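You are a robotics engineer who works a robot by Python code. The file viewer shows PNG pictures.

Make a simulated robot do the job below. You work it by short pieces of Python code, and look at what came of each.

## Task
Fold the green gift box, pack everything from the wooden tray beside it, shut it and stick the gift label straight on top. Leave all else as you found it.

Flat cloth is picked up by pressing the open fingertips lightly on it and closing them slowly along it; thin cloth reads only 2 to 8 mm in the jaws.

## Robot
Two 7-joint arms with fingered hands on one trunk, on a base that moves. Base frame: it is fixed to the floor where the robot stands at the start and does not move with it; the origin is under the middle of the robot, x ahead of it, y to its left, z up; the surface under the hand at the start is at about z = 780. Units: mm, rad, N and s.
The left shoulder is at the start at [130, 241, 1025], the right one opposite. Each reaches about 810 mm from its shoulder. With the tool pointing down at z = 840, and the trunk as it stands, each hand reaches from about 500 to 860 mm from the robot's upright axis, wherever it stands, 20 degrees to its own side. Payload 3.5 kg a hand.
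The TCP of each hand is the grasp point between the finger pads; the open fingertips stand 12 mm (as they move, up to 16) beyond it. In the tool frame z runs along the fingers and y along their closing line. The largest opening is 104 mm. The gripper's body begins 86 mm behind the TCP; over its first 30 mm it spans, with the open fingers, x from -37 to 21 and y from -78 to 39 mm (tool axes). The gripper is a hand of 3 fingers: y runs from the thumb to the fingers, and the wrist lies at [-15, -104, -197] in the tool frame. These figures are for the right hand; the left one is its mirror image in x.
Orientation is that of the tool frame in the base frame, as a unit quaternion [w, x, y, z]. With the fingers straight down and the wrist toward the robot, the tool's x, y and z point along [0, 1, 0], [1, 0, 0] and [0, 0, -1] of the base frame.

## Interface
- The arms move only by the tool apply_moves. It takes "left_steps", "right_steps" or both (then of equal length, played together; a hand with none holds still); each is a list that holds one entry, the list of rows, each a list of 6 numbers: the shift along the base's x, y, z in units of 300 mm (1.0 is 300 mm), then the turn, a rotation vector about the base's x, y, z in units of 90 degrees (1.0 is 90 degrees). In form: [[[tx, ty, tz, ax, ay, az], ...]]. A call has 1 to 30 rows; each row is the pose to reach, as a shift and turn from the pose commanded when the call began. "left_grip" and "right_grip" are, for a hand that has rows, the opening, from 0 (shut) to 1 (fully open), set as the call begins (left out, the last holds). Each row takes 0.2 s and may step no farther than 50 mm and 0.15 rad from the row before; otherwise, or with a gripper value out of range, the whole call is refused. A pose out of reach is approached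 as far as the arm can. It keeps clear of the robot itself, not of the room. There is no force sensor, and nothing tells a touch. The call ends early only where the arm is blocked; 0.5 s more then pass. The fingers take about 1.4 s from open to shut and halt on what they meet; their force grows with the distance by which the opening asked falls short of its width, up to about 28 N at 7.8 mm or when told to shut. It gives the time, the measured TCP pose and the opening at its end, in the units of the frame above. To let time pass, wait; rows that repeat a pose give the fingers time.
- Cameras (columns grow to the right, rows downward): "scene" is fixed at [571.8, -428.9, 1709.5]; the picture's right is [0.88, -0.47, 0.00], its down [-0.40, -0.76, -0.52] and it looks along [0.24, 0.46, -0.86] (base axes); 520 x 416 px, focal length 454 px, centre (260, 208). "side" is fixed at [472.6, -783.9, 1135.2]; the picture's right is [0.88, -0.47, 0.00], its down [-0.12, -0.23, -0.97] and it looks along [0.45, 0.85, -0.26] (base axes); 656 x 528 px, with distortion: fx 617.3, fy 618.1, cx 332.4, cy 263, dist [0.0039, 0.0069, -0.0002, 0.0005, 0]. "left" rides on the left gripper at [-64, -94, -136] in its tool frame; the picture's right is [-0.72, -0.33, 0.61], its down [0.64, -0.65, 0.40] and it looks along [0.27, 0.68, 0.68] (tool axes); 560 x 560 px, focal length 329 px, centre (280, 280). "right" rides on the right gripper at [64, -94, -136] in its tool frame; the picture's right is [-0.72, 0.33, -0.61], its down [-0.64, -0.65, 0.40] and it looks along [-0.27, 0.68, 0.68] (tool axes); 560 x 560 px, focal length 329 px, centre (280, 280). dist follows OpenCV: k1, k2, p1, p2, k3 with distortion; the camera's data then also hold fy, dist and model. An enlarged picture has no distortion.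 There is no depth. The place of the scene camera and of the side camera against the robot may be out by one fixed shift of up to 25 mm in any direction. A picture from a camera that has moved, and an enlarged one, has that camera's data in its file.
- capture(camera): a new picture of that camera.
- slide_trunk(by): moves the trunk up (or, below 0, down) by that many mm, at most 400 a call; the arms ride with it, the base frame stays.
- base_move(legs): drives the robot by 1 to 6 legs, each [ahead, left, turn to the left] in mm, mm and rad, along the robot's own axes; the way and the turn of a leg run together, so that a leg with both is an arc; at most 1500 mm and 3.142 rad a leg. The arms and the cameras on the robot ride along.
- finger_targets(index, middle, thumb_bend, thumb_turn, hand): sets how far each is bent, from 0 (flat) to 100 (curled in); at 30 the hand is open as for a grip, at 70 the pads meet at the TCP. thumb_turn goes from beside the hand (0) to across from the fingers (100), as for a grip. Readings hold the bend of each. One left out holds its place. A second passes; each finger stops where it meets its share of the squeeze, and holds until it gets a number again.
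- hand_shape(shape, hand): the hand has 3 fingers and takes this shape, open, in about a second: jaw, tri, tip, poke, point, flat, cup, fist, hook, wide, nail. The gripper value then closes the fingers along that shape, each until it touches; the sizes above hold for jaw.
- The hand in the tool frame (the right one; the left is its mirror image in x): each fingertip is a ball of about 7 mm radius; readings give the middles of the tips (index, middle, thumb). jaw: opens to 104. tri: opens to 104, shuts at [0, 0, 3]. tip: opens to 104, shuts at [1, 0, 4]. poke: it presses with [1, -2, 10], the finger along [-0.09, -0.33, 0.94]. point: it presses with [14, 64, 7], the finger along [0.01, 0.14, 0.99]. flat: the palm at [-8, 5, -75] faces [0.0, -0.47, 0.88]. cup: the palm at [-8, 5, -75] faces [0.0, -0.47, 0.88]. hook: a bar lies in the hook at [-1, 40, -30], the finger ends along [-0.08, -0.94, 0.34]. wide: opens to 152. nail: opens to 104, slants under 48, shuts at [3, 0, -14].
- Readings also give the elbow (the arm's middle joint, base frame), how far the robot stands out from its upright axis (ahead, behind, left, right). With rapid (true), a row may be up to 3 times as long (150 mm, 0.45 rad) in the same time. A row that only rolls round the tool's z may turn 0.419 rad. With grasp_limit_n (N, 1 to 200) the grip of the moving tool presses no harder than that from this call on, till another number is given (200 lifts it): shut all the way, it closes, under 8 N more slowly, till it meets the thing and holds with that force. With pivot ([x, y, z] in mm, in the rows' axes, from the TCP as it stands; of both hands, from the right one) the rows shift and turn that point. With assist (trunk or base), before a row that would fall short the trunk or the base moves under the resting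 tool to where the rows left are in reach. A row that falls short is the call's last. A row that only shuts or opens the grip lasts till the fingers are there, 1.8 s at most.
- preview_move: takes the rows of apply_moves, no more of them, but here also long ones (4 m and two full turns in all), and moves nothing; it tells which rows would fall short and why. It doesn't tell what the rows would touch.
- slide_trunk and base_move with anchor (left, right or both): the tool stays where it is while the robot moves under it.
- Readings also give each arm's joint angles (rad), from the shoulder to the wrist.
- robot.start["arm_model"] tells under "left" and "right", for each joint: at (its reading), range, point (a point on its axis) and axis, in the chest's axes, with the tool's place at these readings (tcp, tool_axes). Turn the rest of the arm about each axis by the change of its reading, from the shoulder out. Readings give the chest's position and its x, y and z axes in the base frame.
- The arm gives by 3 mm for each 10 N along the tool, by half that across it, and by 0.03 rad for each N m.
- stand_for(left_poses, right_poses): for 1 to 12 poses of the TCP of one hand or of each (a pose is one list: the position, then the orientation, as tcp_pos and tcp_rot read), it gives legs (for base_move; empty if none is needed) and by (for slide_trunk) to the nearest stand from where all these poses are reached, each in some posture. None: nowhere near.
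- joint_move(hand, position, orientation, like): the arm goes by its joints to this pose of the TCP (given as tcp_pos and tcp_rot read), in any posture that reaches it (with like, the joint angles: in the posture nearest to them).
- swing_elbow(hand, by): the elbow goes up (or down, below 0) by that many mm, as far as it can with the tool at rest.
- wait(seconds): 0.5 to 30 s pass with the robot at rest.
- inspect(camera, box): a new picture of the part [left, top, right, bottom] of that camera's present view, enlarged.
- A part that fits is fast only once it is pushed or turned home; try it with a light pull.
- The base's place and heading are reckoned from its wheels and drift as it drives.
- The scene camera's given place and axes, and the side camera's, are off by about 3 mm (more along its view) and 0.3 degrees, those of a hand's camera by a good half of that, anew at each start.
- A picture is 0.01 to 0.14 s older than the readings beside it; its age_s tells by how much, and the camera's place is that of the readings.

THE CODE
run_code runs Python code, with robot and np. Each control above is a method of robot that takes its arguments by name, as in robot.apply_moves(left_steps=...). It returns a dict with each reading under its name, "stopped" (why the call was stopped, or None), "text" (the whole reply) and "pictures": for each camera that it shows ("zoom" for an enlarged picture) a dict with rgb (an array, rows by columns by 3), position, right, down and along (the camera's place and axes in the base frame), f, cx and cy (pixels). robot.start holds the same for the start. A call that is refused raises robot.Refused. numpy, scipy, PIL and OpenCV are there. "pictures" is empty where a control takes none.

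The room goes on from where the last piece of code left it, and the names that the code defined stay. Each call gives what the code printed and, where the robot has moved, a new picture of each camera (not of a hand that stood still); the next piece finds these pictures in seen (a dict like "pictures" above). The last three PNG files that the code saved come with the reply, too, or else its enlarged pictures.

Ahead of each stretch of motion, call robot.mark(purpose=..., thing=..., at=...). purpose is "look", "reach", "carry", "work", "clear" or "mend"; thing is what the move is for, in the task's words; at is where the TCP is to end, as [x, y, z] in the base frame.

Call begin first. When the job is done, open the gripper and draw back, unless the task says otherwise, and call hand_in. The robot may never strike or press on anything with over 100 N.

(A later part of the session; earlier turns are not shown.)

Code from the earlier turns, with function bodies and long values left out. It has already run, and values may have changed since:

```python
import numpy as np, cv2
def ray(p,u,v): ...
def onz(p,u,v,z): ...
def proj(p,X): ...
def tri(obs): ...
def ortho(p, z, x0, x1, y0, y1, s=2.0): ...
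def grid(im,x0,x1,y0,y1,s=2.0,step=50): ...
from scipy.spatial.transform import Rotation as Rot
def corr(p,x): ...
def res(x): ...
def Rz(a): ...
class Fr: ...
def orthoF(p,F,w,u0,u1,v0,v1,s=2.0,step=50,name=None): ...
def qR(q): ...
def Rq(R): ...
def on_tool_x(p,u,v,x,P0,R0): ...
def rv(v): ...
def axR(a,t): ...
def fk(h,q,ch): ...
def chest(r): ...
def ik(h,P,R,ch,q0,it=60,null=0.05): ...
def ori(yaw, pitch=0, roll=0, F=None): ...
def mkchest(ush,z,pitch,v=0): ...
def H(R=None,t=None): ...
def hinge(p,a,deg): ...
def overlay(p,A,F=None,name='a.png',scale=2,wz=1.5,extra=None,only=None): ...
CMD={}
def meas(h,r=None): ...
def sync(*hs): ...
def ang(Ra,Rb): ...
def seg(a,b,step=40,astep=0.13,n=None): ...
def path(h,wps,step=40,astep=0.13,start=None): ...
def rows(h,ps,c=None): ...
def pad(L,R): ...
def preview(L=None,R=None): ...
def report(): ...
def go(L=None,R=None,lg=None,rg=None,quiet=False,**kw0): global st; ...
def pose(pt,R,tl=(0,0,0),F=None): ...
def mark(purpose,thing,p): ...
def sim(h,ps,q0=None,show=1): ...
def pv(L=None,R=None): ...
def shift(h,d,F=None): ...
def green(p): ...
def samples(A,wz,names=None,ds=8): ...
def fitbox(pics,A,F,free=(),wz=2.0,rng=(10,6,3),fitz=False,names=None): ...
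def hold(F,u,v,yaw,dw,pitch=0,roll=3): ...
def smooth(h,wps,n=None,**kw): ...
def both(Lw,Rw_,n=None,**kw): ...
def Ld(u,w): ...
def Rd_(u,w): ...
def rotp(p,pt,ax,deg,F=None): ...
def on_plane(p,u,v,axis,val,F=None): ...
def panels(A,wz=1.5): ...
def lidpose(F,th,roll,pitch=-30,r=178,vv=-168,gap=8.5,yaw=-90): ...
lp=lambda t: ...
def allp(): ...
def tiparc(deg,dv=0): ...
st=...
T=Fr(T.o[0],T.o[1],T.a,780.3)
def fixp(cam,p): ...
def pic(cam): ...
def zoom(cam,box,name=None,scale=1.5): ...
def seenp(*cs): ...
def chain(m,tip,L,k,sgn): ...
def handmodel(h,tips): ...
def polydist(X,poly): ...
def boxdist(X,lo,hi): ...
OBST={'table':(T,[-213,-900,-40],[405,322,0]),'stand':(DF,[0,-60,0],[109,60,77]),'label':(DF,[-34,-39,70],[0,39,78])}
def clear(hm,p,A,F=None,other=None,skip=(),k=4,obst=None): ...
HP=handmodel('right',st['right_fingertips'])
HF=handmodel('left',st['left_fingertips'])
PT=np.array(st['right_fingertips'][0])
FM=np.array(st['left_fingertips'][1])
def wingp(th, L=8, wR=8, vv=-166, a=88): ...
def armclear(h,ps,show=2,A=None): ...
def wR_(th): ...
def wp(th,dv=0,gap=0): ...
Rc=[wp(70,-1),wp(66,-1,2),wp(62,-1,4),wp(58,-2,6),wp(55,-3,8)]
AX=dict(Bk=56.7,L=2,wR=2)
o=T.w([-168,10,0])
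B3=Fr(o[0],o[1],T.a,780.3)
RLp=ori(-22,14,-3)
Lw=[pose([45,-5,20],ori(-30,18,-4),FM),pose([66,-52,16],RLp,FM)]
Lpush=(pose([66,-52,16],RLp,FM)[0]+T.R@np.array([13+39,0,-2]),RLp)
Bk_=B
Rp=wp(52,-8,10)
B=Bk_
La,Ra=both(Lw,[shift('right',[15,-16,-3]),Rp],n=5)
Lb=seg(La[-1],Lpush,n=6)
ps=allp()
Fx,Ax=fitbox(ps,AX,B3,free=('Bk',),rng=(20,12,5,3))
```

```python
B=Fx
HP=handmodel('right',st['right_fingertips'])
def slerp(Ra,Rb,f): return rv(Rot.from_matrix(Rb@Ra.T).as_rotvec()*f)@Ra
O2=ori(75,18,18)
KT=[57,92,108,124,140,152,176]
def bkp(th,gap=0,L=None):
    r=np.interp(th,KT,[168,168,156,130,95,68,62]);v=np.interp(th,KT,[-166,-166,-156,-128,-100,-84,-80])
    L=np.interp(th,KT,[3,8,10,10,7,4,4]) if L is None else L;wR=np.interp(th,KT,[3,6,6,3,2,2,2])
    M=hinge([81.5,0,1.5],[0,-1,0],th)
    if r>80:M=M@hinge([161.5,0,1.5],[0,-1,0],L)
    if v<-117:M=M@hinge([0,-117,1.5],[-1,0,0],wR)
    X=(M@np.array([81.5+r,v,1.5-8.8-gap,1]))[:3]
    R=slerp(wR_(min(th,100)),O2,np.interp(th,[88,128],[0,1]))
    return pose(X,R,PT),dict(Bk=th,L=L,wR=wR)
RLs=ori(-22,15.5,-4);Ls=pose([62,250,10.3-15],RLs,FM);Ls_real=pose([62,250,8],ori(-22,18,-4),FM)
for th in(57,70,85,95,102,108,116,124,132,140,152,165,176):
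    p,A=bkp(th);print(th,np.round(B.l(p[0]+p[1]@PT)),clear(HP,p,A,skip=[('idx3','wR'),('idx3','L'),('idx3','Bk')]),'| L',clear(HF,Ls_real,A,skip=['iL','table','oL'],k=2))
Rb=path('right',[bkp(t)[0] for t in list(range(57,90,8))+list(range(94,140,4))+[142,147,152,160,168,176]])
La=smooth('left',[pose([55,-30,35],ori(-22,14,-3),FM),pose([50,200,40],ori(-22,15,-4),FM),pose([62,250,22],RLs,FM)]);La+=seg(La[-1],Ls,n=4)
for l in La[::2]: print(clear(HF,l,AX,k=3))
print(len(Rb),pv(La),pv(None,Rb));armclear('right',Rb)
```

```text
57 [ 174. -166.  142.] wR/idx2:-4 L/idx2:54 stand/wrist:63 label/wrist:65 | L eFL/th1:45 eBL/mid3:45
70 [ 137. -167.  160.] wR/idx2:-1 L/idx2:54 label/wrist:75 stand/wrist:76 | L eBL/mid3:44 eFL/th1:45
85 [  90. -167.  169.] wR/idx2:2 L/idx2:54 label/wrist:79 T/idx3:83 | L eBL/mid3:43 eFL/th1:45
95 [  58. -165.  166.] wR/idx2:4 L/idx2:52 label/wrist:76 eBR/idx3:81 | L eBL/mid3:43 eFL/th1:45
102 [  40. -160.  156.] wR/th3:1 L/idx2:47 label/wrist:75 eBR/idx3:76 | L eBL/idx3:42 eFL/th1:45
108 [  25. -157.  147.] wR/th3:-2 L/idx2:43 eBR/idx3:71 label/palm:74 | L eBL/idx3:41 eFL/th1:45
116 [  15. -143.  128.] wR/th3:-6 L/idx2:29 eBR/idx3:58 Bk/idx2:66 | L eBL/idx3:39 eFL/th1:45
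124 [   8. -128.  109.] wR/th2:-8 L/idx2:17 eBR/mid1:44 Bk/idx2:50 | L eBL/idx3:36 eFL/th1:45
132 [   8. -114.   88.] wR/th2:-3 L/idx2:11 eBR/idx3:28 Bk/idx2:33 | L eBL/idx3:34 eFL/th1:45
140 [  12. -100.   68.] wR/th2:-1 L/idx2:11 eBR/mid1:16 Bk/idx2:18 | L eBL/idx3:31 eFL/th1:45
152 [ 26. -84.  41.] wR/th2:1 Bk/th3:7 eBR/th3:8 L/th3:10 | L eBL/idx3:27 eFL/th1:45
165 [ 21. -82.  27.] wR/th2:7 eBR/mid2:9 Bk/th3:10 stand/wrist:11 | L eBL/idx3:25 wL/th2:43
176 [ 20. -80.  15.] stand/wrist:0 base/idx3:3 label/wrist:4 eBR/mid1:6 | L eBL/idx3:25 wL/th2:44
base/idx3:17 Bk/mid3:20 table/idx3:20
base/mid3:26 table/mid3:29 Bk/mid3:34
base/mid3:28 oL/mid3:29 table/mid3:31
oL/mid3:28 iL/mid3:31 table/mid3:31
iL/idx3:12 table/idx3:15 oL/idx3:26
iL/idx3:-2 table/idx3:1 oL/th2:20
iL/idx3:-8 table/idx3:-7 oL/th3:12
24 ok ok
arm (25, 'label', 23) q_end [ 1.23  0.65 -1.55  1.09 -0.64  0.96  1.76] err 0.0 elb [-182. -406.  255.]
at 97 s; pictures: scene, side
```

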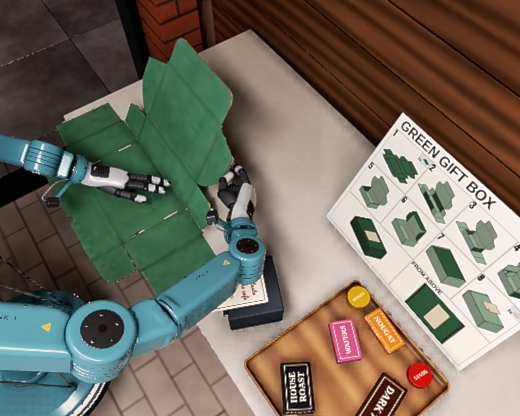

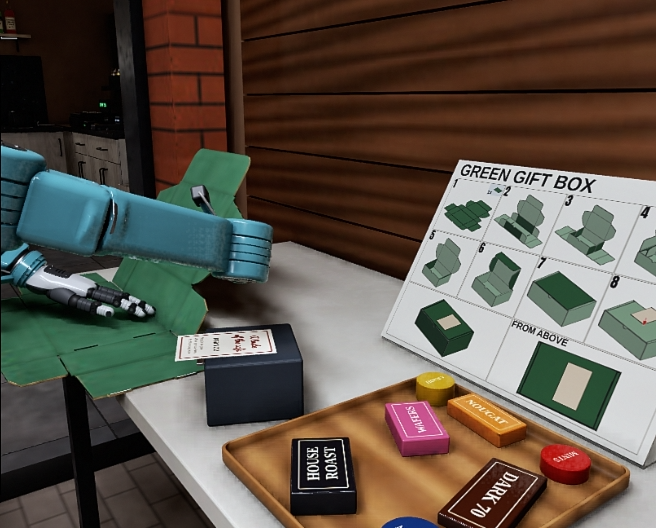

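```python
def mind(hm,p,A,F=None,skipparts=(),names=None,obst=True):
    F=F or B;C,r,nm=hm;m=np.array([n not in skipparts for n in nm]);X=(p[0]+C@p[1].T)[m];r=r[m];Xl=F.l(X)
    d=min((polydist(Xl,poly)-r).min() for n,poly in panels(A).items() if not n.startswith('slot') and (names is None or n in names))
    ds=min((boxdist(Fo.l(X),np.array(lo),np.array(hi))-r).min() for n,(Fo,lo,hi) in OBST.items() if n!='table')
    return d,ds
from scipy.optimize import minimize
prev=wR_(88);KO={88:prev}
for th in(100,112,124,138,152,176):
    p,A=bkp(th);X=p[0]+p[1]@PT
    def cost(w):
        R=rv(w)@prev;d,ds=mind(HP,(X-R@PT,R),A,skipparts=('idx3','idx2'),names=('wR','L','Bk','eBR','T'))
        return 8*max(0,10-d)**1+3*max(0,35-ds)+np.degrees(np.linalg.norm(w))*1.0+0.35*np.degrees(ang(R,ori(70,0,12)))
    so=minimize(cost,np.zeros(3),method='Nelder-Mead',options=dict(initial_simplex=np.r_[np.zeros((1,3)),0.3*np.eye(3)],xatol=0.01,fatol=0.2,maxfev=200))
    R=rv(so.x)@prev;print(th,round(np.degrees(np.linalg.norm(so.x))),'z',np.round(B.R.T@R[:,2],2),'y',np.round(B.R.T@R[:,1],2),clear(HP,(X-R@PT,R),A,skip=[('idx3','wR'),('idx3','L'),('idx3','Bk')]));prev=R;KO[th]=R
def bkq(th,gap=0,L=None):
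    p,A=bkp(th,gap,L);X=p[0]+p[1]@PT
    if th<=88:return p,A
    ks=sorted(KO);i=min(np.searchsorted(ks,th,side='right')-1,len(ks)-2);R=slerp(KO[ks[i]],KO[ks[i+1]],(th-ks[i])/(ks[i+1]-ks[i]))
    return (X-R@PT,R),A
Rb=path('right',[bkq(t)[0] for t in list(range(57,90,8))+list(range(94,140,4))+[142,147,152,160,168,176]])
print(len(Rb),pv(None,Rb));armclear('right',Rb)
```

```text
100 10 z [-0.12  0.93 -0.34] y [0.96 0.19 0.18] wR/idx2:1 L/idx2:50 label/wrist:61 eBR/idx3:78
112 6 z [-0.1   0.92 -0.38] y [0.94 0.21 0.27] wR/idx2:2 L/idx2:38 label/wrist:62 eBR/idx3:65
124 13 z [-0.1   0.91 -0.41] y [0.85 0.29 0.45] wR/th3:1 L/idx2:18 label/wrist:40 eBR/idx3:44
138 9 z [-0.06  0.9  -0.42] y [0.76 0.32 0.57] wR/idx1:0 L/idx2:2 iR/flange:2 table/wrist:4
152 10 z [ 0.04  0.89 -0.45] y [0.84 0.21 0.5 ] iR/flange:-17 oR/mid2:-7 eBR/mid1:-4 table/mid2:-4
176 15 z [ 0.01  0.97 -0.25] y [0.74 0.16 0.65] table/palm:-22 oR/palm:-16 base/th3:-8 L/th3:-5
23 ok
arm (27, 'table', 22) q_end [ 0.65  0.49 -1.2   0.85  0.21  1.11  1.33] err 0.0 elb [-269. -365.  137.]
at 97 s; pictures: scene, side
```

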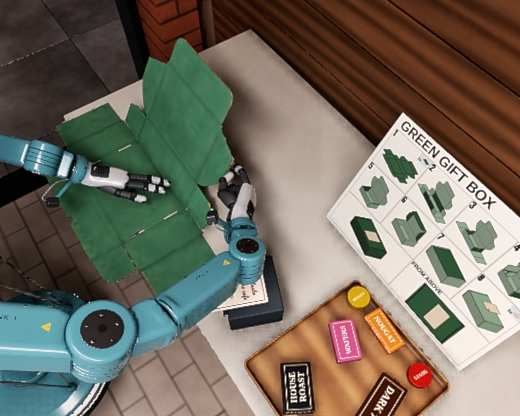

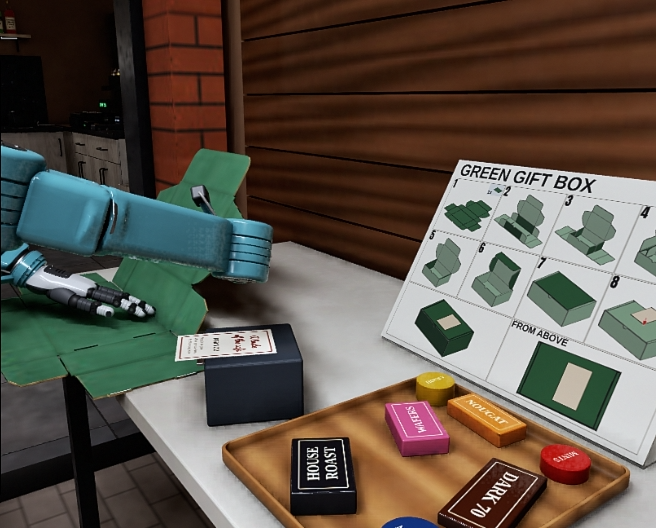

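```python
KT=[57,92,108,124,134,146,156,176]
def bkq(th,gap=0,L=None):
    r=np.interp(th,KT,[168,168,168,164,135,95,68,62]);v=np.interp(th,KT,[-167,-168,-169,-165,-140,-108,-88,-82])
    L=np.interp(th,KT,[3,8,11,14,13,9,5,4]) if L is None else L;wR=np.interp(th,KT,[3,6,7,8,5,2,2,2])
    M=hinge([81.5,0,1.5],[0,-1,0],th)
    if r>80:M=M@hinge([161.5,0,1.5],[0,-1,0],L)
    if v<-117:M=M@hinge([0,-117,1.5],[-1,0,0],wR)
    X=(M@np.array([81.5+r,v,1.5-8.8-gap,1]))[:3]
    if th<=80:R=wR_(th)
    else:
        KO={80:wR_(80),102:ori(62,5,52),124:ori(85,8,27),146:ori(78,0,20),176:ori(62,-6,8)}
        ks=sorted(KO);i=min(np.searchsorted(ks,th,side='right')-1,len(ks)-2);R=slerp(KO[ks[i]],KO[ks[i+1]],(th-ks[i])/(ks[i+1]-ks[i]))
    return pose(X,R,PT),dict(Bk=th,L=L,wR=wR)
for th in(57,70,80,86,92,98,104,110,117,124,130,136,146,156,165,176):
    p,A=bkq(th);print(th,np.round(B.l(p[0]+p[1]@PT)),clear(HP,p,A,skip=[('idx3','wR'),('idx3','L'),('idx3','Bk')]))
Rb=path('right',[bkq(t)[0] for t in list(range(57,81,8))+list(range(81,157,5))+[166,176]])
print(len(Rb),pv(None,Rb));armclear('right',Rb)
```

```text
57 [ 174. -167.  142.] wR/idx2:-3 L/idx2:55 stand/wrist:63 label/wrist:65
70 [ 137. -168.  160.] wR/idx2:-1 L/idx2:55 label/wrist:75 stand/wrist:76
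80 [ 105. -168.  168.] wR/idx2:1 L/idx2:56 label/wrist:79 eBR/mid1:83
86 [  86. -168.  169.] wR/idx2:4 L/idx2:55 T/idx3:84 eBR/idx3:84
92 [  67. -169.  169.] wR/idx2:7 L/idx2:55 T/idx3:84 eBR/idx3:84
98 [  47. -169.  166.] wR/idx2:10 L/idx2:54 eBR/idx3:84 T/idx3:85
104 [  28. -169.  160.] wR/idx2:11 L/idx2:52 eBR/idx3:84 T/idx3:85
110 [  11. -169.  153.] wR/idx2:12 L/idx2:51 eBR/idx3:83 T/idx3:85
117 [  -8. -167.  140.] wR/idx2:13 L/idx2:48 eBR/idx3:82 T/idx2:85
124 [ -24. -166.  126.] wR/idx2:13 L/idx2:46 eBR/mid1:78 T/idx2:85
130 [ -20. -151.  107.] wR/idx2:13 L/idx2:33 eBR/mid1:60 Bk/idx2:68
136 [ -13. -135.   89.] wR/idx2:13 L/idx2:21 eBR/idx3:43 Bk/idx2:46
146 [   5. -108.   61.] L/idx2:13 wR/idx2:14 eBR/idx3:16 Bk/idx2:18
156 [ 23. -88.  37.] Bk/idx2:13 L/idx2:16 wR/th3:22 eBR/th3:23
165 [ 21. -85.  27.] Bk/idx2:13 base/idx3:15 L/idx2:18 table/idx3:18
176 [ 20. -82.  15.] base/idx3:3 table/idx3:6 Bk/idx2:13 L/idx2:21
26 ok
arm (87, 'label', 0) q_end [ 1.66  0.72 -1.99  1.63 -1.35  0.6   2.85] err 0.0 elb [-165. -424.  349.]
at 97 s; pictures: scene, side
```

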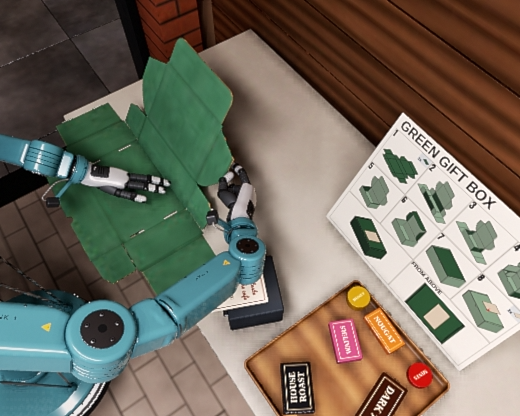

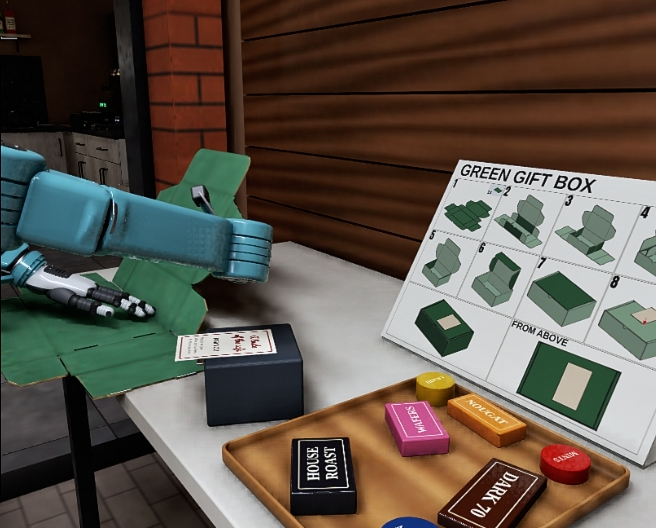

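```python
mark('reach','green gift box: left side flap',Ls)
go(La,smooth('right',[bkq(55,4)[0]],n=len(La)),quiet=True)
Rb=path('right',[bkq(t)[0] for t in list(range(60,81,7))+list(range(85,126,5))])
t=pv(None,Rb);print(t)
if t=='ok':
    mark('work','green gift box: back wall',bkq(176)[0])
    go(None,Rb)
    ps=[pic('scene'),pic('side'),pic('right')]
    Fx,Ax=fitbox(ps,dict(Bk=124,L=14,wR=8),B,free=('tilt','Bk','L','wR'),rng=(16,10,5,3))
```

```text
ok
["right joints allow a turn about the tool's z of: [0.698, -0.698]"]
l tcp [-28.8 273.8 -45.2] meas-cmd [ 4.7 -1.3  5.6] rot [-0.7 -2.6 -0.3] open 0.0 q [0.25, 1.09, -0.71, 1.87, 0.4, -0.28, 0.64]
   tips [[44.8, 232.6, 8.8], [64.5, 248.3, 5.9], [-7.5, 225.5, 18.9]] [0.0, 0.0, 70.0, 0.0]
r tcp [ -16.  -226.8  106.9] meas-cmd [ 1.2 -0.4  0.3] rot [ 0.1 -0.1 -0.3] open 0.0 q [1.48, 0.82, -1.54, 1.21, -0.78, 1.41, 2.04]
   tips [[-22.0, -165.2, 120.3], [17.4, -243.1, 152.2], [-17.8, -200.9, 142.7]] [29.0, 100.0, 99.0, 87.0]
n [272, 420, 243] med 0.75 in T [-176.1    5.2    0. ] -2.86 {'tilt': np.float64(0.1), 'Bk': np.float64(125.0), 'L': np.float64(5.3), 'wR': np.float64(3.5)}
at 104 s; pictures: scene, right, left, side
```

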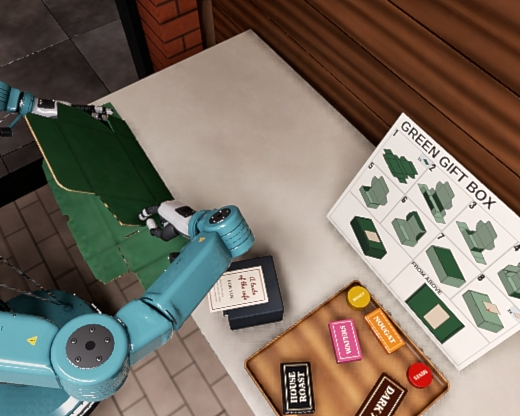

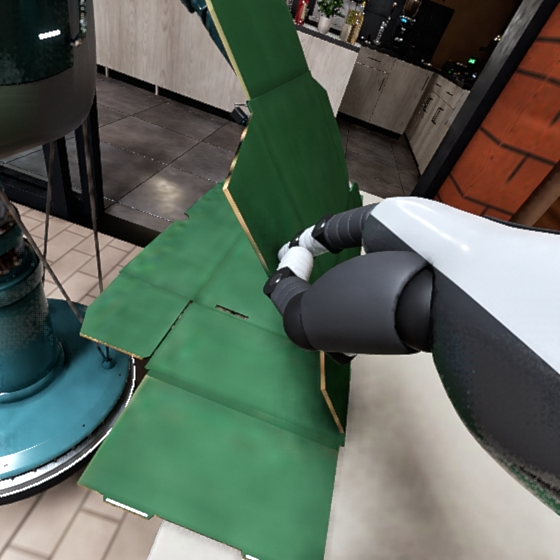

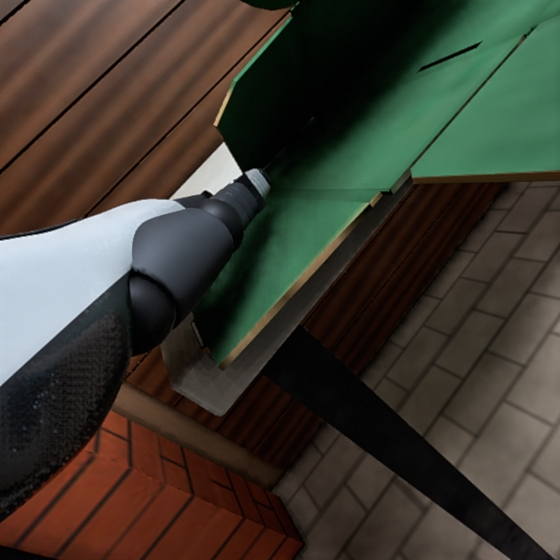

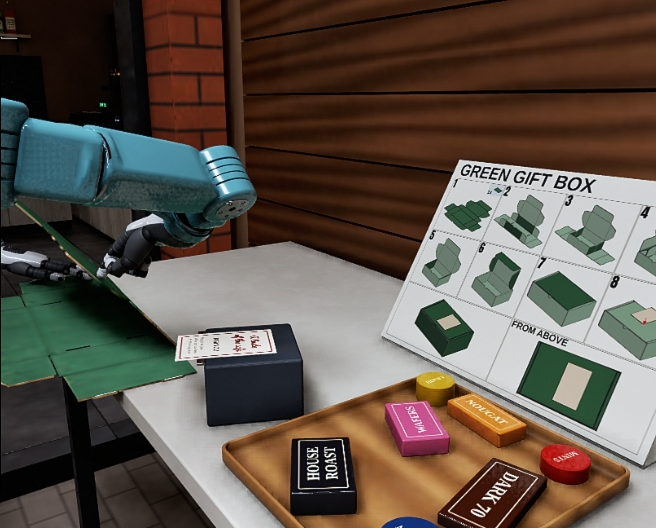

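```python
B=Fx
Rb=path('right',[bkq(t,L=l)[0] for t,l in((129,7),(134,8),(140,8),(146,7),(151,6),(156,4),(162,4))],step=25)
t=pv(None,Rb);print(t)
if t=='ok':
    go(None,Rb)
    ps=[pic('scene'),pic('side'),pic('right')]
    Fx,Ax=fitbox(ps,dict(Bk=161,L=5,wR=1),B,free=('tilt','Bk','L'),rng=(16,10,5,3))
    overlay(ps[2],Ax,Fx,name='a.png',scale=1.8);
```

```text
ok
["right joints allow a turn about the tool's z of: [0.175, -1.396]"]
l tcp [-33.4 276.9 -42.5] meas-cmd [4.6 5.2 8.3] rot [-0.7 -2.7  1.2] open 0.0 q [0.22, 1.08, -0.67, 1.87, 0.38, -0.29, 0.66]
   tips [[42.6, 240.5, 11.6], [63.8, 265.1, 7.7], [-9.2, 230.1, 21.7]] [0.0, 0.0, 70.0, 0.0]
r tcp [  11.8 -152.2   45.2] meas-cmd [-0.1 -1.4 15.2] rot [ 3.2 -0.4  0.2] open 96.0 q [1.49, 0.78, -1.69, 1.53, -1.14, 0.82, 2.53]
   tips [[12.2, -102.2, 45.0], [32.5, -166.6, 98.1], [12.0, -120.0, 75.5]] [39.0, 100.0, 99.0, 87.0]
n [214, 101, 115] med 0.85 in T [-161.6   13.8    0. ] 0.04 {'tilt': np.float64(7.9), 'Bk': np.float64(158.6), 'L': np.float64(8.7)}
at 107 s; pictures: scene, right, left, side, a.png
```

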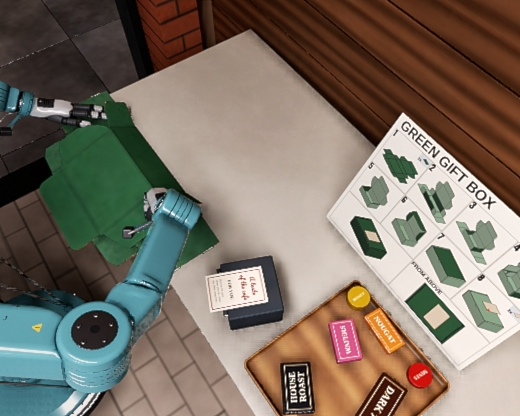

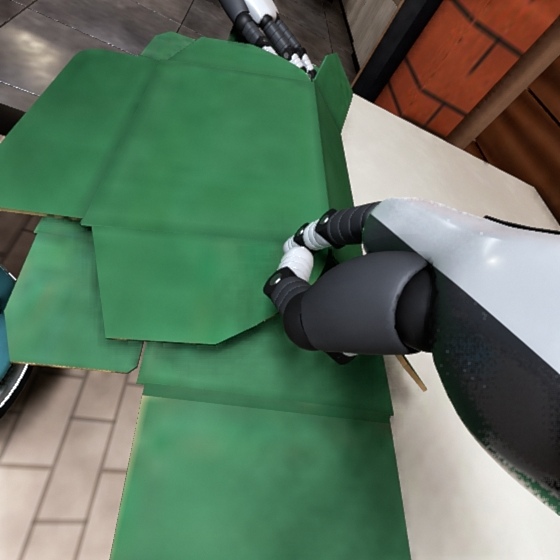

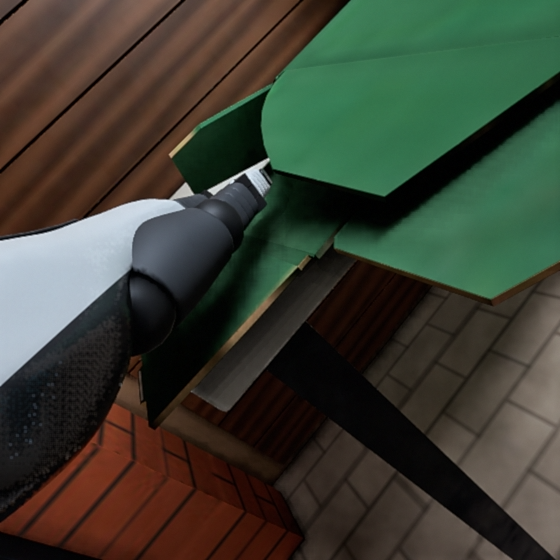

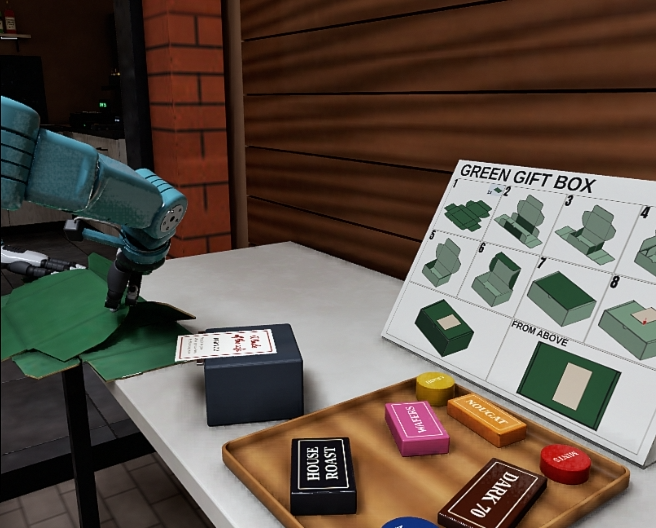

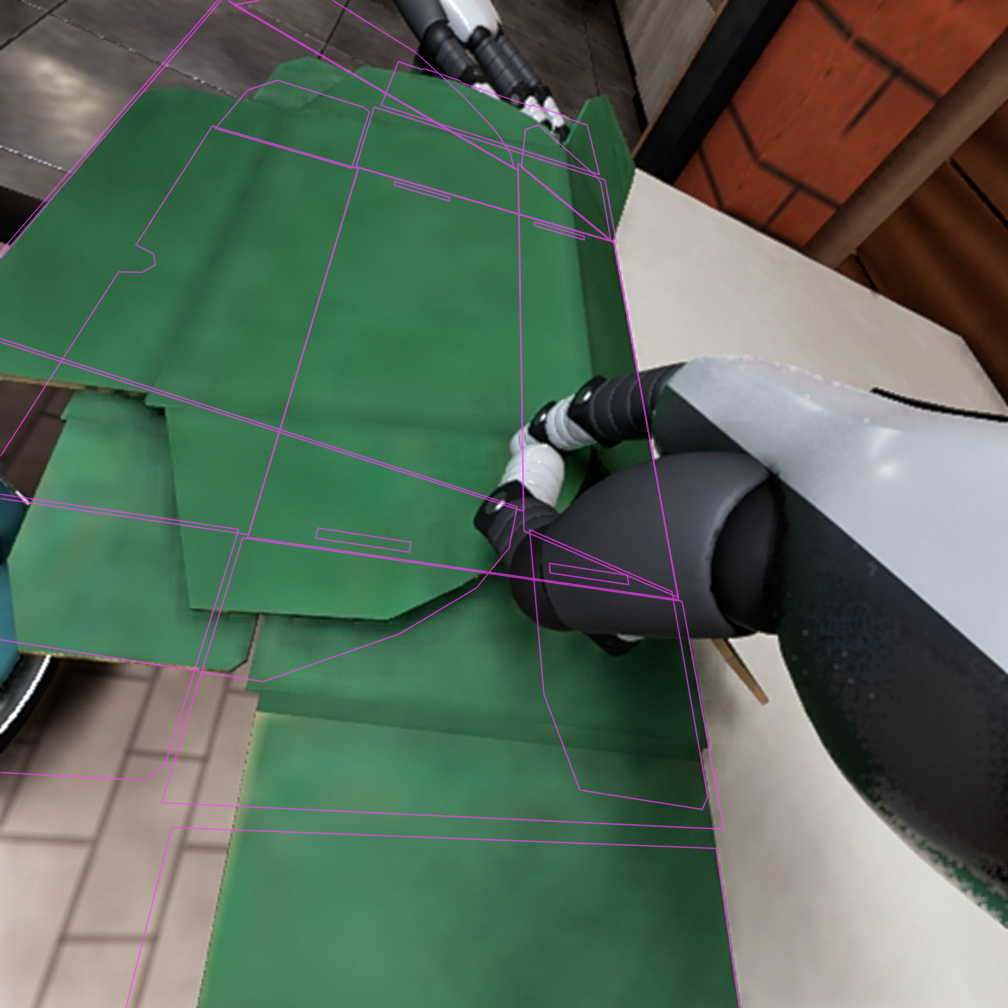

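```python
zs=zoom('side',[0,230,240,400],'a.png');zc=zoom('scene',[0,70,240,290],'b.png',2)
o=T.w([-165,35,0]);Bg=Fr(o[0],o[1],T.a,780.3)
Fx,Ax=fitbox([zs,zc,ps[2],pic('left')],dict(Bk=128,L=70,tilt=5,T=-5),Bg,free=('tilt','Bk','L','T','eBR','F'),rng=(30,20,12,6,3))
overlay(zs,Ax,Fx,name='c.png',scale=1.5);
```

```text
n [136, 250, 196, 27] med 0.94 in T [-150.2   43.8    0. ] 0.53 {'tilt': np.float64(0.6), 'Bk': np.float64(131.9), 'L': np.float64(57.1), 'T': np.float64(15.9), 'eBR': np.float64(-0.4), 'F': np.float64(-6.8)}
at 107 s; pictures: a.png, b.png, c.png
```

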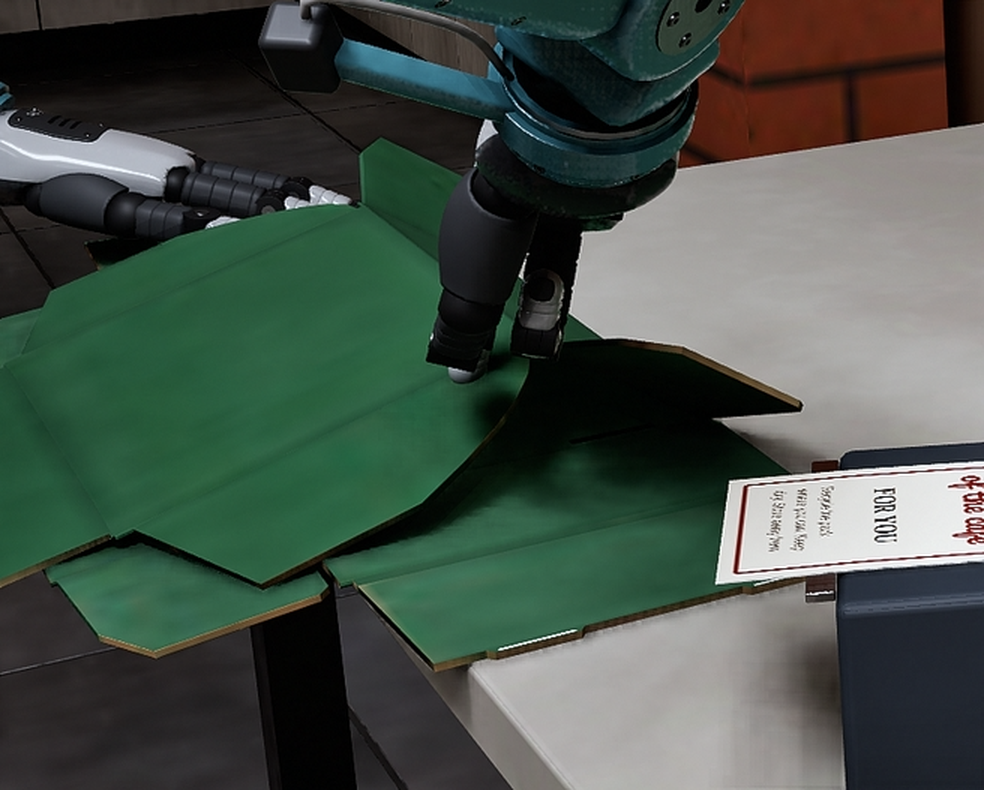

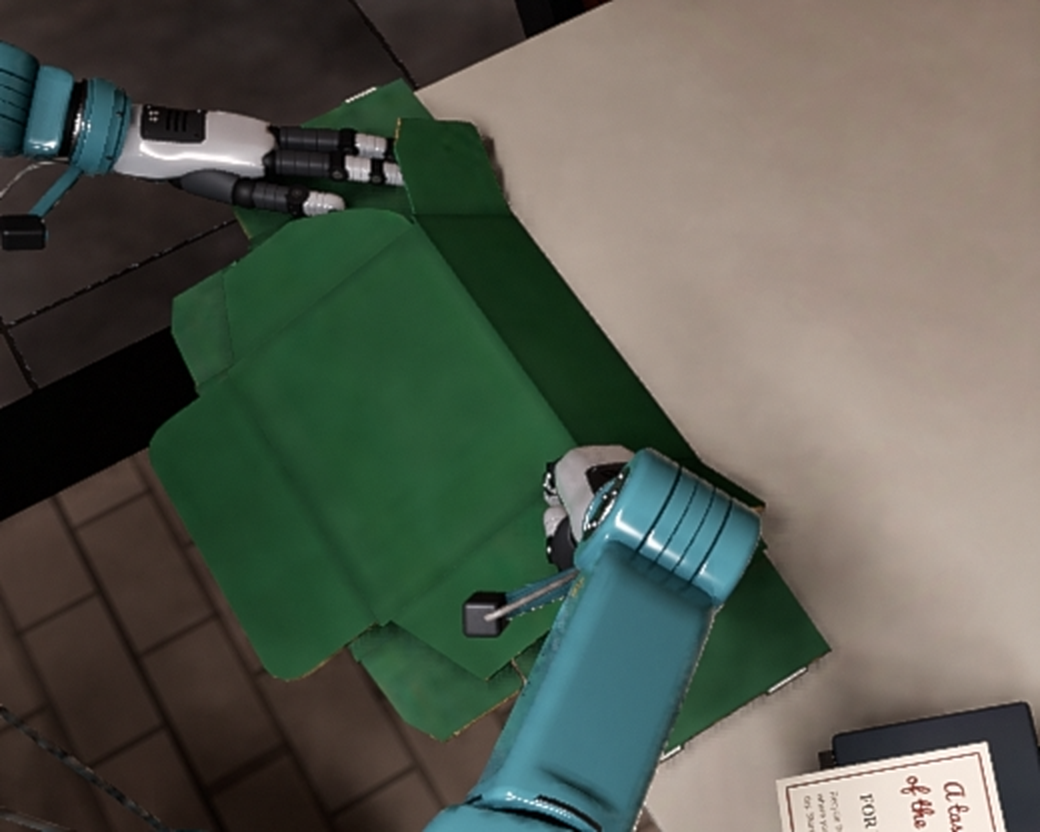

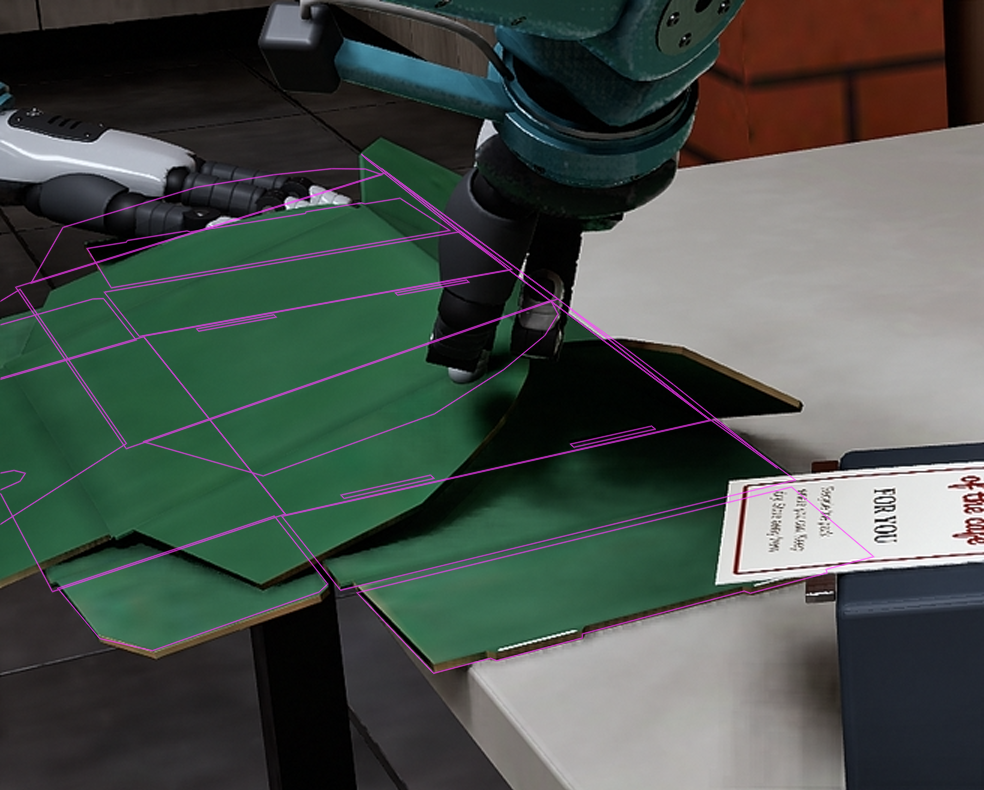

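```python
B=Fx
for n,(a,b) in dict(wingR290=((488,680),(263,584)),lidR=((374,625),(118,536)),earBL143=((398,121),(380,139)),earBR89=((765,505),(802,404)),lidhingeL=((412,222),(358,205)),wingL290=((228,272),(48,291))).items():
    X,e=tri([(zc,a[0]/2,a[1]/2),(zs,b[0]/1.5,b[1]/1.5)]);print(n,np.round(B.l(X),1),e)
Fy,Ay=fitbox([zs,zc,ps[2],pic('left')],dict(Bk=143,L=56,T=-14,F=-7,eBR=-35,eBL=-35,wR=0,wL=0),B,free=('Bk','L','T','eBR','eBL','F','wR','wL'),rng=(20,12,6,3))
overlay(zs,Ay,Fy,name='c.png',scale=1.5);
p,R=meas('right');print(np.round(Fy.l(np.array(st['right_fingertips'])@R.T+p),1));p,R=meas('left');print(np.round(Fy.l(np.array(st['left_fingertips'])@R.T+p),1))
```

```text
wingR290 [-102.5 -186.2    0.2] [0.5, 0.5]
lidR [-138.4 -114.     1.8] [2.9, 2.9]
earBL143 [ 45.3 197.7  58.5] [0.6, 0.6]
earBR89 [  92.4 -195.5   27.4] [0.3, 0.3]
lidhingeL [ 13.9 120.4  47.5] [0.1, 0.1]
wingL290 [-105.6  190.8    9.8] [2.8, 2.8]
n [166, 267, 190, 61] med 0.77 in T [-150.1   43.9    0. ] 0.5 {'Bk': np.float64(144.8), 'L': np.float64(51.7), 'T': np.float64(-2.4), 'eBR': np.float64(-18.9), 'eBL': np.float64(-21.0), 'F': np.float64(-8.1), 'wR': np.float64(8.9), 'wL': np.float64(-0.4)}
[[ -20.1 -141.2   45. ]
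 [  -3.7 -206.6   98.1]
 [ -21.4 -158.9   75.5]]
[[ 30.3 199.2  11.6]
 [ 52.9 222.4   7.7]
 [-22.  191.8  21.7]]
at 107 s; pictures: c.png
```

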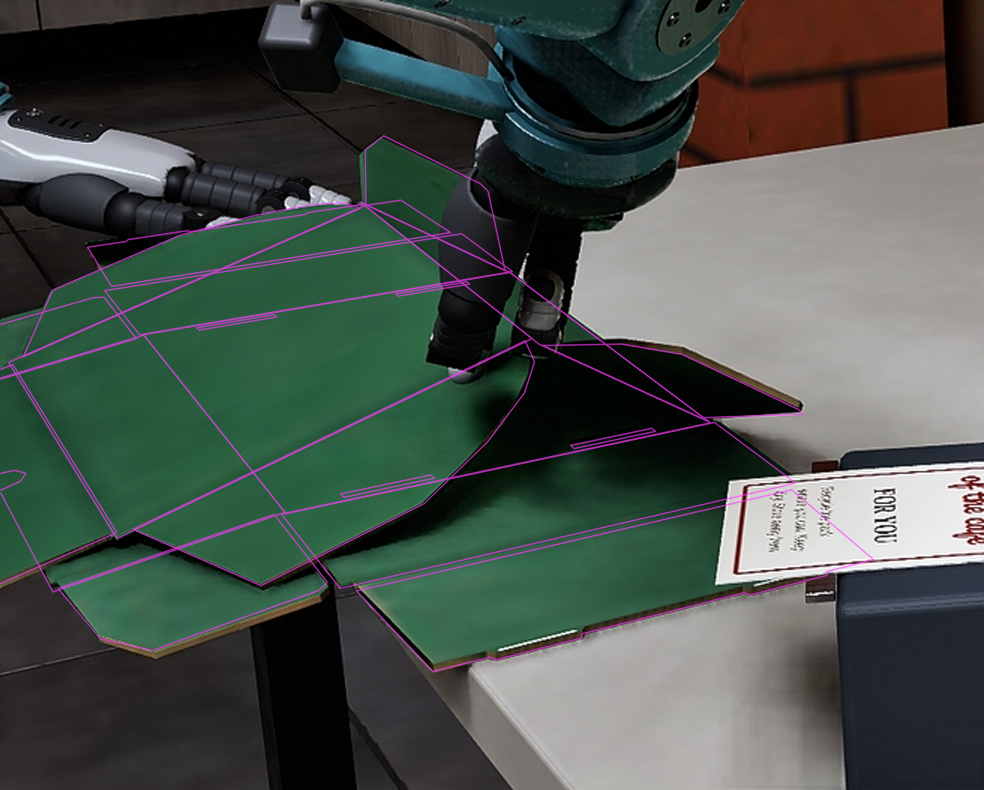

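```python
B=Fy
def lidpt(th,L,a,v,gap=0,wR=3):
    M=hinge([81.5,0,1.5],[0,-1,0],th)@hinge([161.5,0,1.5],[0,-1,0],L)@hinge([0,-117,1.5],[-1,0,0],wR)
    return (M@np.array([161.5+a,v,1.5-8.8-gap,1]))[:3]
Rc=CMD['right'][1]
keys=[(144,50,38,-141,2,Rc),(138,36,40,-143,0,slerp(Rc,ori(80,3,20),.5)),(128,26,50,-152,0,ori(85,8,25)),(112,22,65,-163,0,ori(82,8,32)),(97,20,75,-167,0,ori(66,5,48)),(82,18,80,-168,0,ori(40,2,60)),(68,15,82,-169,2,wR_(80)),(58,13,82,-171,8,wR_(66))]
wps=[]
for th,L,a,v,g,R in keys:
    p=pose(lidpt(th,L,a,v,g),R,PT);wps.append(p);print(th,np.round(lidpt(th,L,a,v,g)),clear(HP,p,dict(Bk=th,L=L,wR=3),skip=[('idx3','wR')]))
Rb=path('right',wps,step=25)
t=pv(None,Rb);print(len(Rb),t);armclear('right',Rb)
if t=='ok':
    mark('clear','green gift box: back wall',Rb[-1])
    go(None,Rb)
    ps=[pic('scene'),pic('side'),pic('right')]
    Fx,Ax=fitbox(ps,dict(Bk=66,L=14,eBR=-8,eBL=-8),B,free=('Bk','L','wR','eBR','eBL','F','T'),rng=(30,20,12,6,3))
    overlay(ps[1],Ax,Fx,name='a.png',scale=1.8);print(clear(HP,meas('right'),Ax,Fx))
```

```text
144 [ -22. -142.   49.] wR/idx2:13 L/idx3:18 eBR/idx3:32 Bk/idx3:33
138 [ -17. -143.   67.] wR/idx2:13 L/idx3:20 Bk/idx3:35 eBR/idx3:35
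128 [ -10. -152.   93.] wR/idx2:13 L/idx3:28 eBR/mid1:42 Bk/idx3:48
112 [  11. -163.  127.] wR/idx2:13 L/idx3:39 eBR/idx3:61 Bk/idx3:66
97 [  43. -167.  151.] wR/idx2:11 L/idx3:43 eBR/idx3:71 Bk/idx3:77
82 [  85. -168.  161.] wR/idx2:7 L/idx3:44 eBR/idx3:76 Bk/idx3:81
68 [ 129. -169.  156.] wR/idx2:2 L/idx3:44 label/wrist:67 stand/wrist:68
58 [ 164. -172.  142.] wR/idx2:7 L/idx3:48 stand/wrist:60 label/wrist:62
22 ok
arm (84, 'label', 21) q_end [ 1.41  0.7  -1.63  1.01 -0.18  0.76  2.71] err 0.0 elb [-205. -456.  296.]
["right joints allow a turn about the tool's z of: [0.175, -0.524]"]
l tcp [-43.9 233.7 -44.3] meas-cmd [ 4.4 -1.3  6.5] rot [-0.7 -2.5 -0.9] open 0.0 q [0.26, 1.09, -0.72, 1.87, 0.4, -0.28, 0.63]
   tips [[29.3, 190.9, 10.1], [47.0, 205.6, 6.2], [-24.0, 184.7, 19.7]] [0.0, 0.0, 70.0, 0.0]
r tcp [ 103.3 -192.6  130.5] meas-cmd [ 0.1 -0.2  0.9] rot [-0.  -0.1  0. ] open 0.0 q [1.31, 0.71, -1.43, 1.03, -0.39, 0.78, 2.82]
   tips [[163.0, -171.8, 143.0], [111.1, -249.2, 143.8], [137.1, -201.9, 157.5]] [29.0, 100.0, 99.0, 87.0]
n [232, 143, 216] med 0.79 in T [-139.5   43.5    0. ] -1.35 {'Bk': np.float64(100.2), 'L': np.float64(-71.4), 'wR': np.float64(1.1), 'eBR': np.float64(8.4), 'eBL': np.float64(0.6), 'F': np.float64(-3.6), 'T': np.float64(125.0)}
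wR/idx3:0 L/idx3:42 T/idx3:56 stand/wrist:61
at 112 s; pictures: scene, right, left, side, a.png
```

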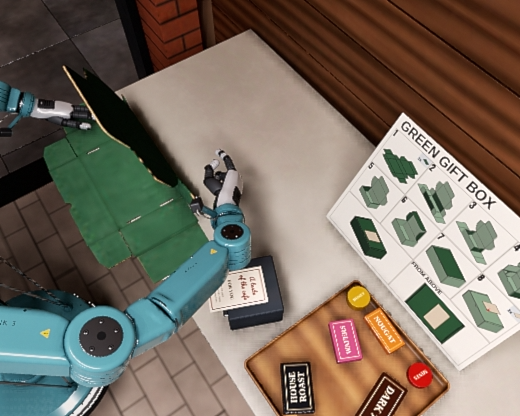

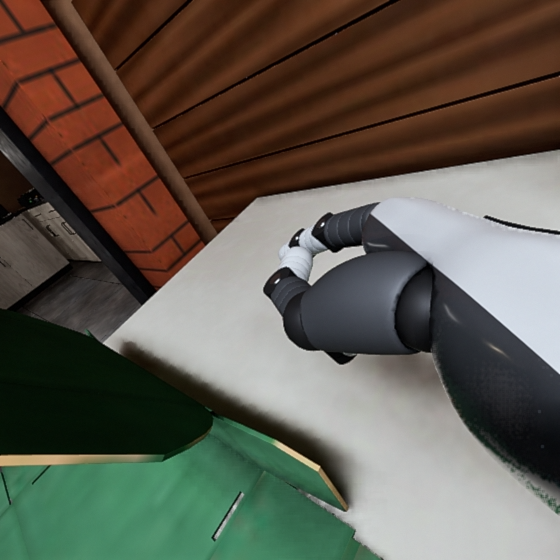

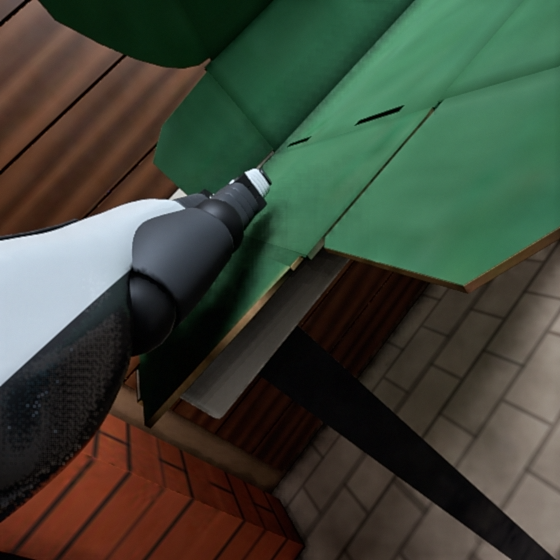

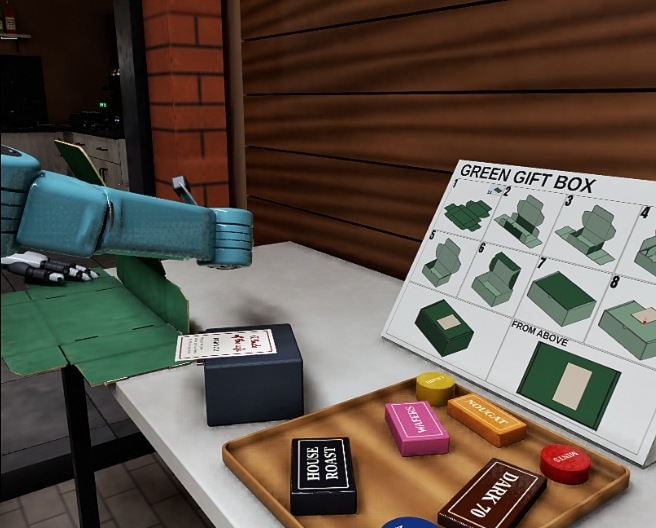

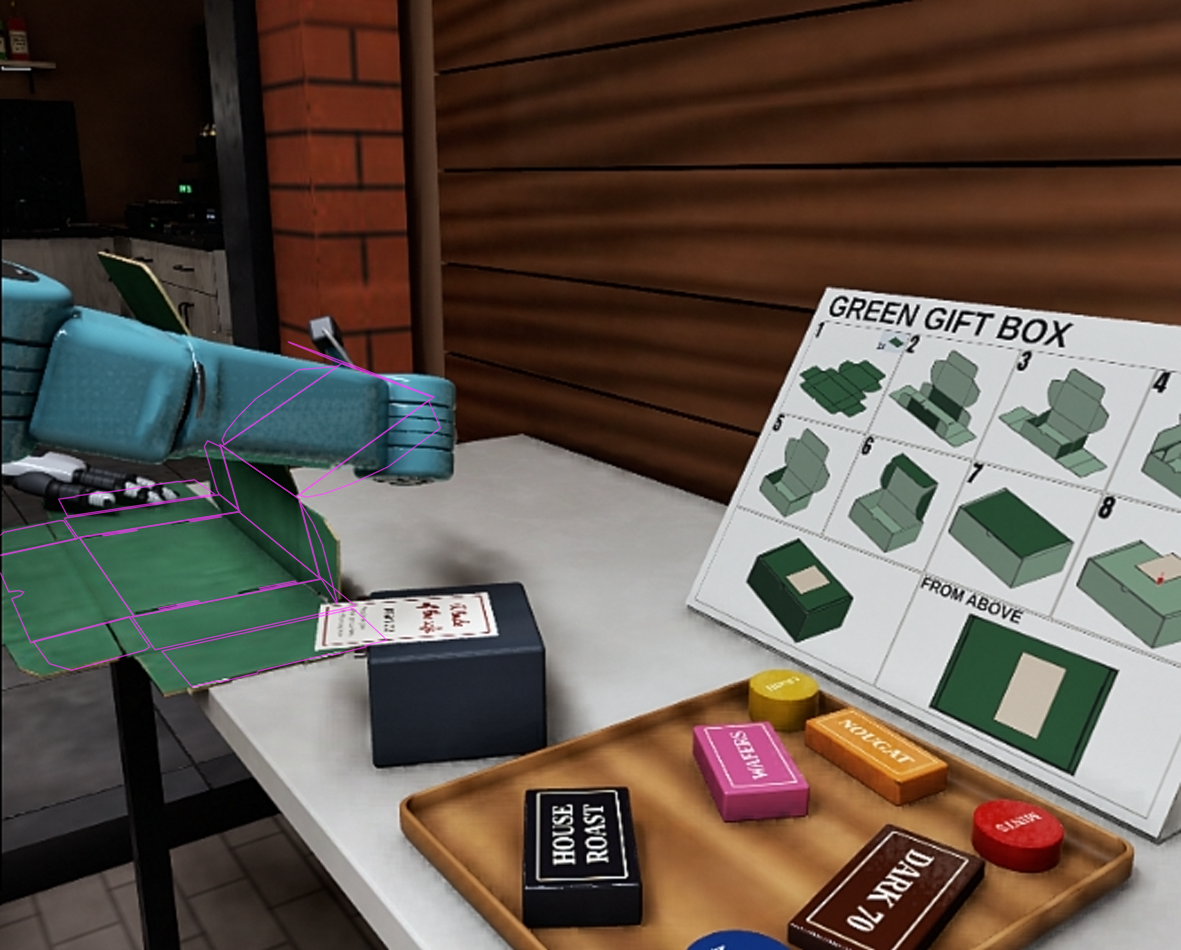

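```python
ps=allp()
Fx,Ax=fitbox(ps,dict(Bk=92,L=30,eBR=-5,eBL=-5,F=-3),B,free=('Bk','L','wR','wL','eBR','eBL','F','T'),rng=(20,12,6,3))
overlay(ps[0],Ax,Fx,name='a.png',scale=1.8);overlay(ps[2],Ax,Fx,name='b.png',scale=2);overlay(ps[1],Ax,Fx,name='c.png',scale=1.8);
```

```text
n [234, 44, 265, 216] med 0.77 in T [-139.5   40.2    0. ] -1.29 {'Bk': np.float64(100.2), 'L': np.float64(16.5), 'wR': np.float64(2.4), 'wL': np.float64(-33.7), 'eBR': np.float64(-0.2), 'eBL': np.float64(0.4), 'F': np.float64(0.8), 'T': np.float64(2.0)}
at 112 s; pictures: a.png, b.png, c.png
```

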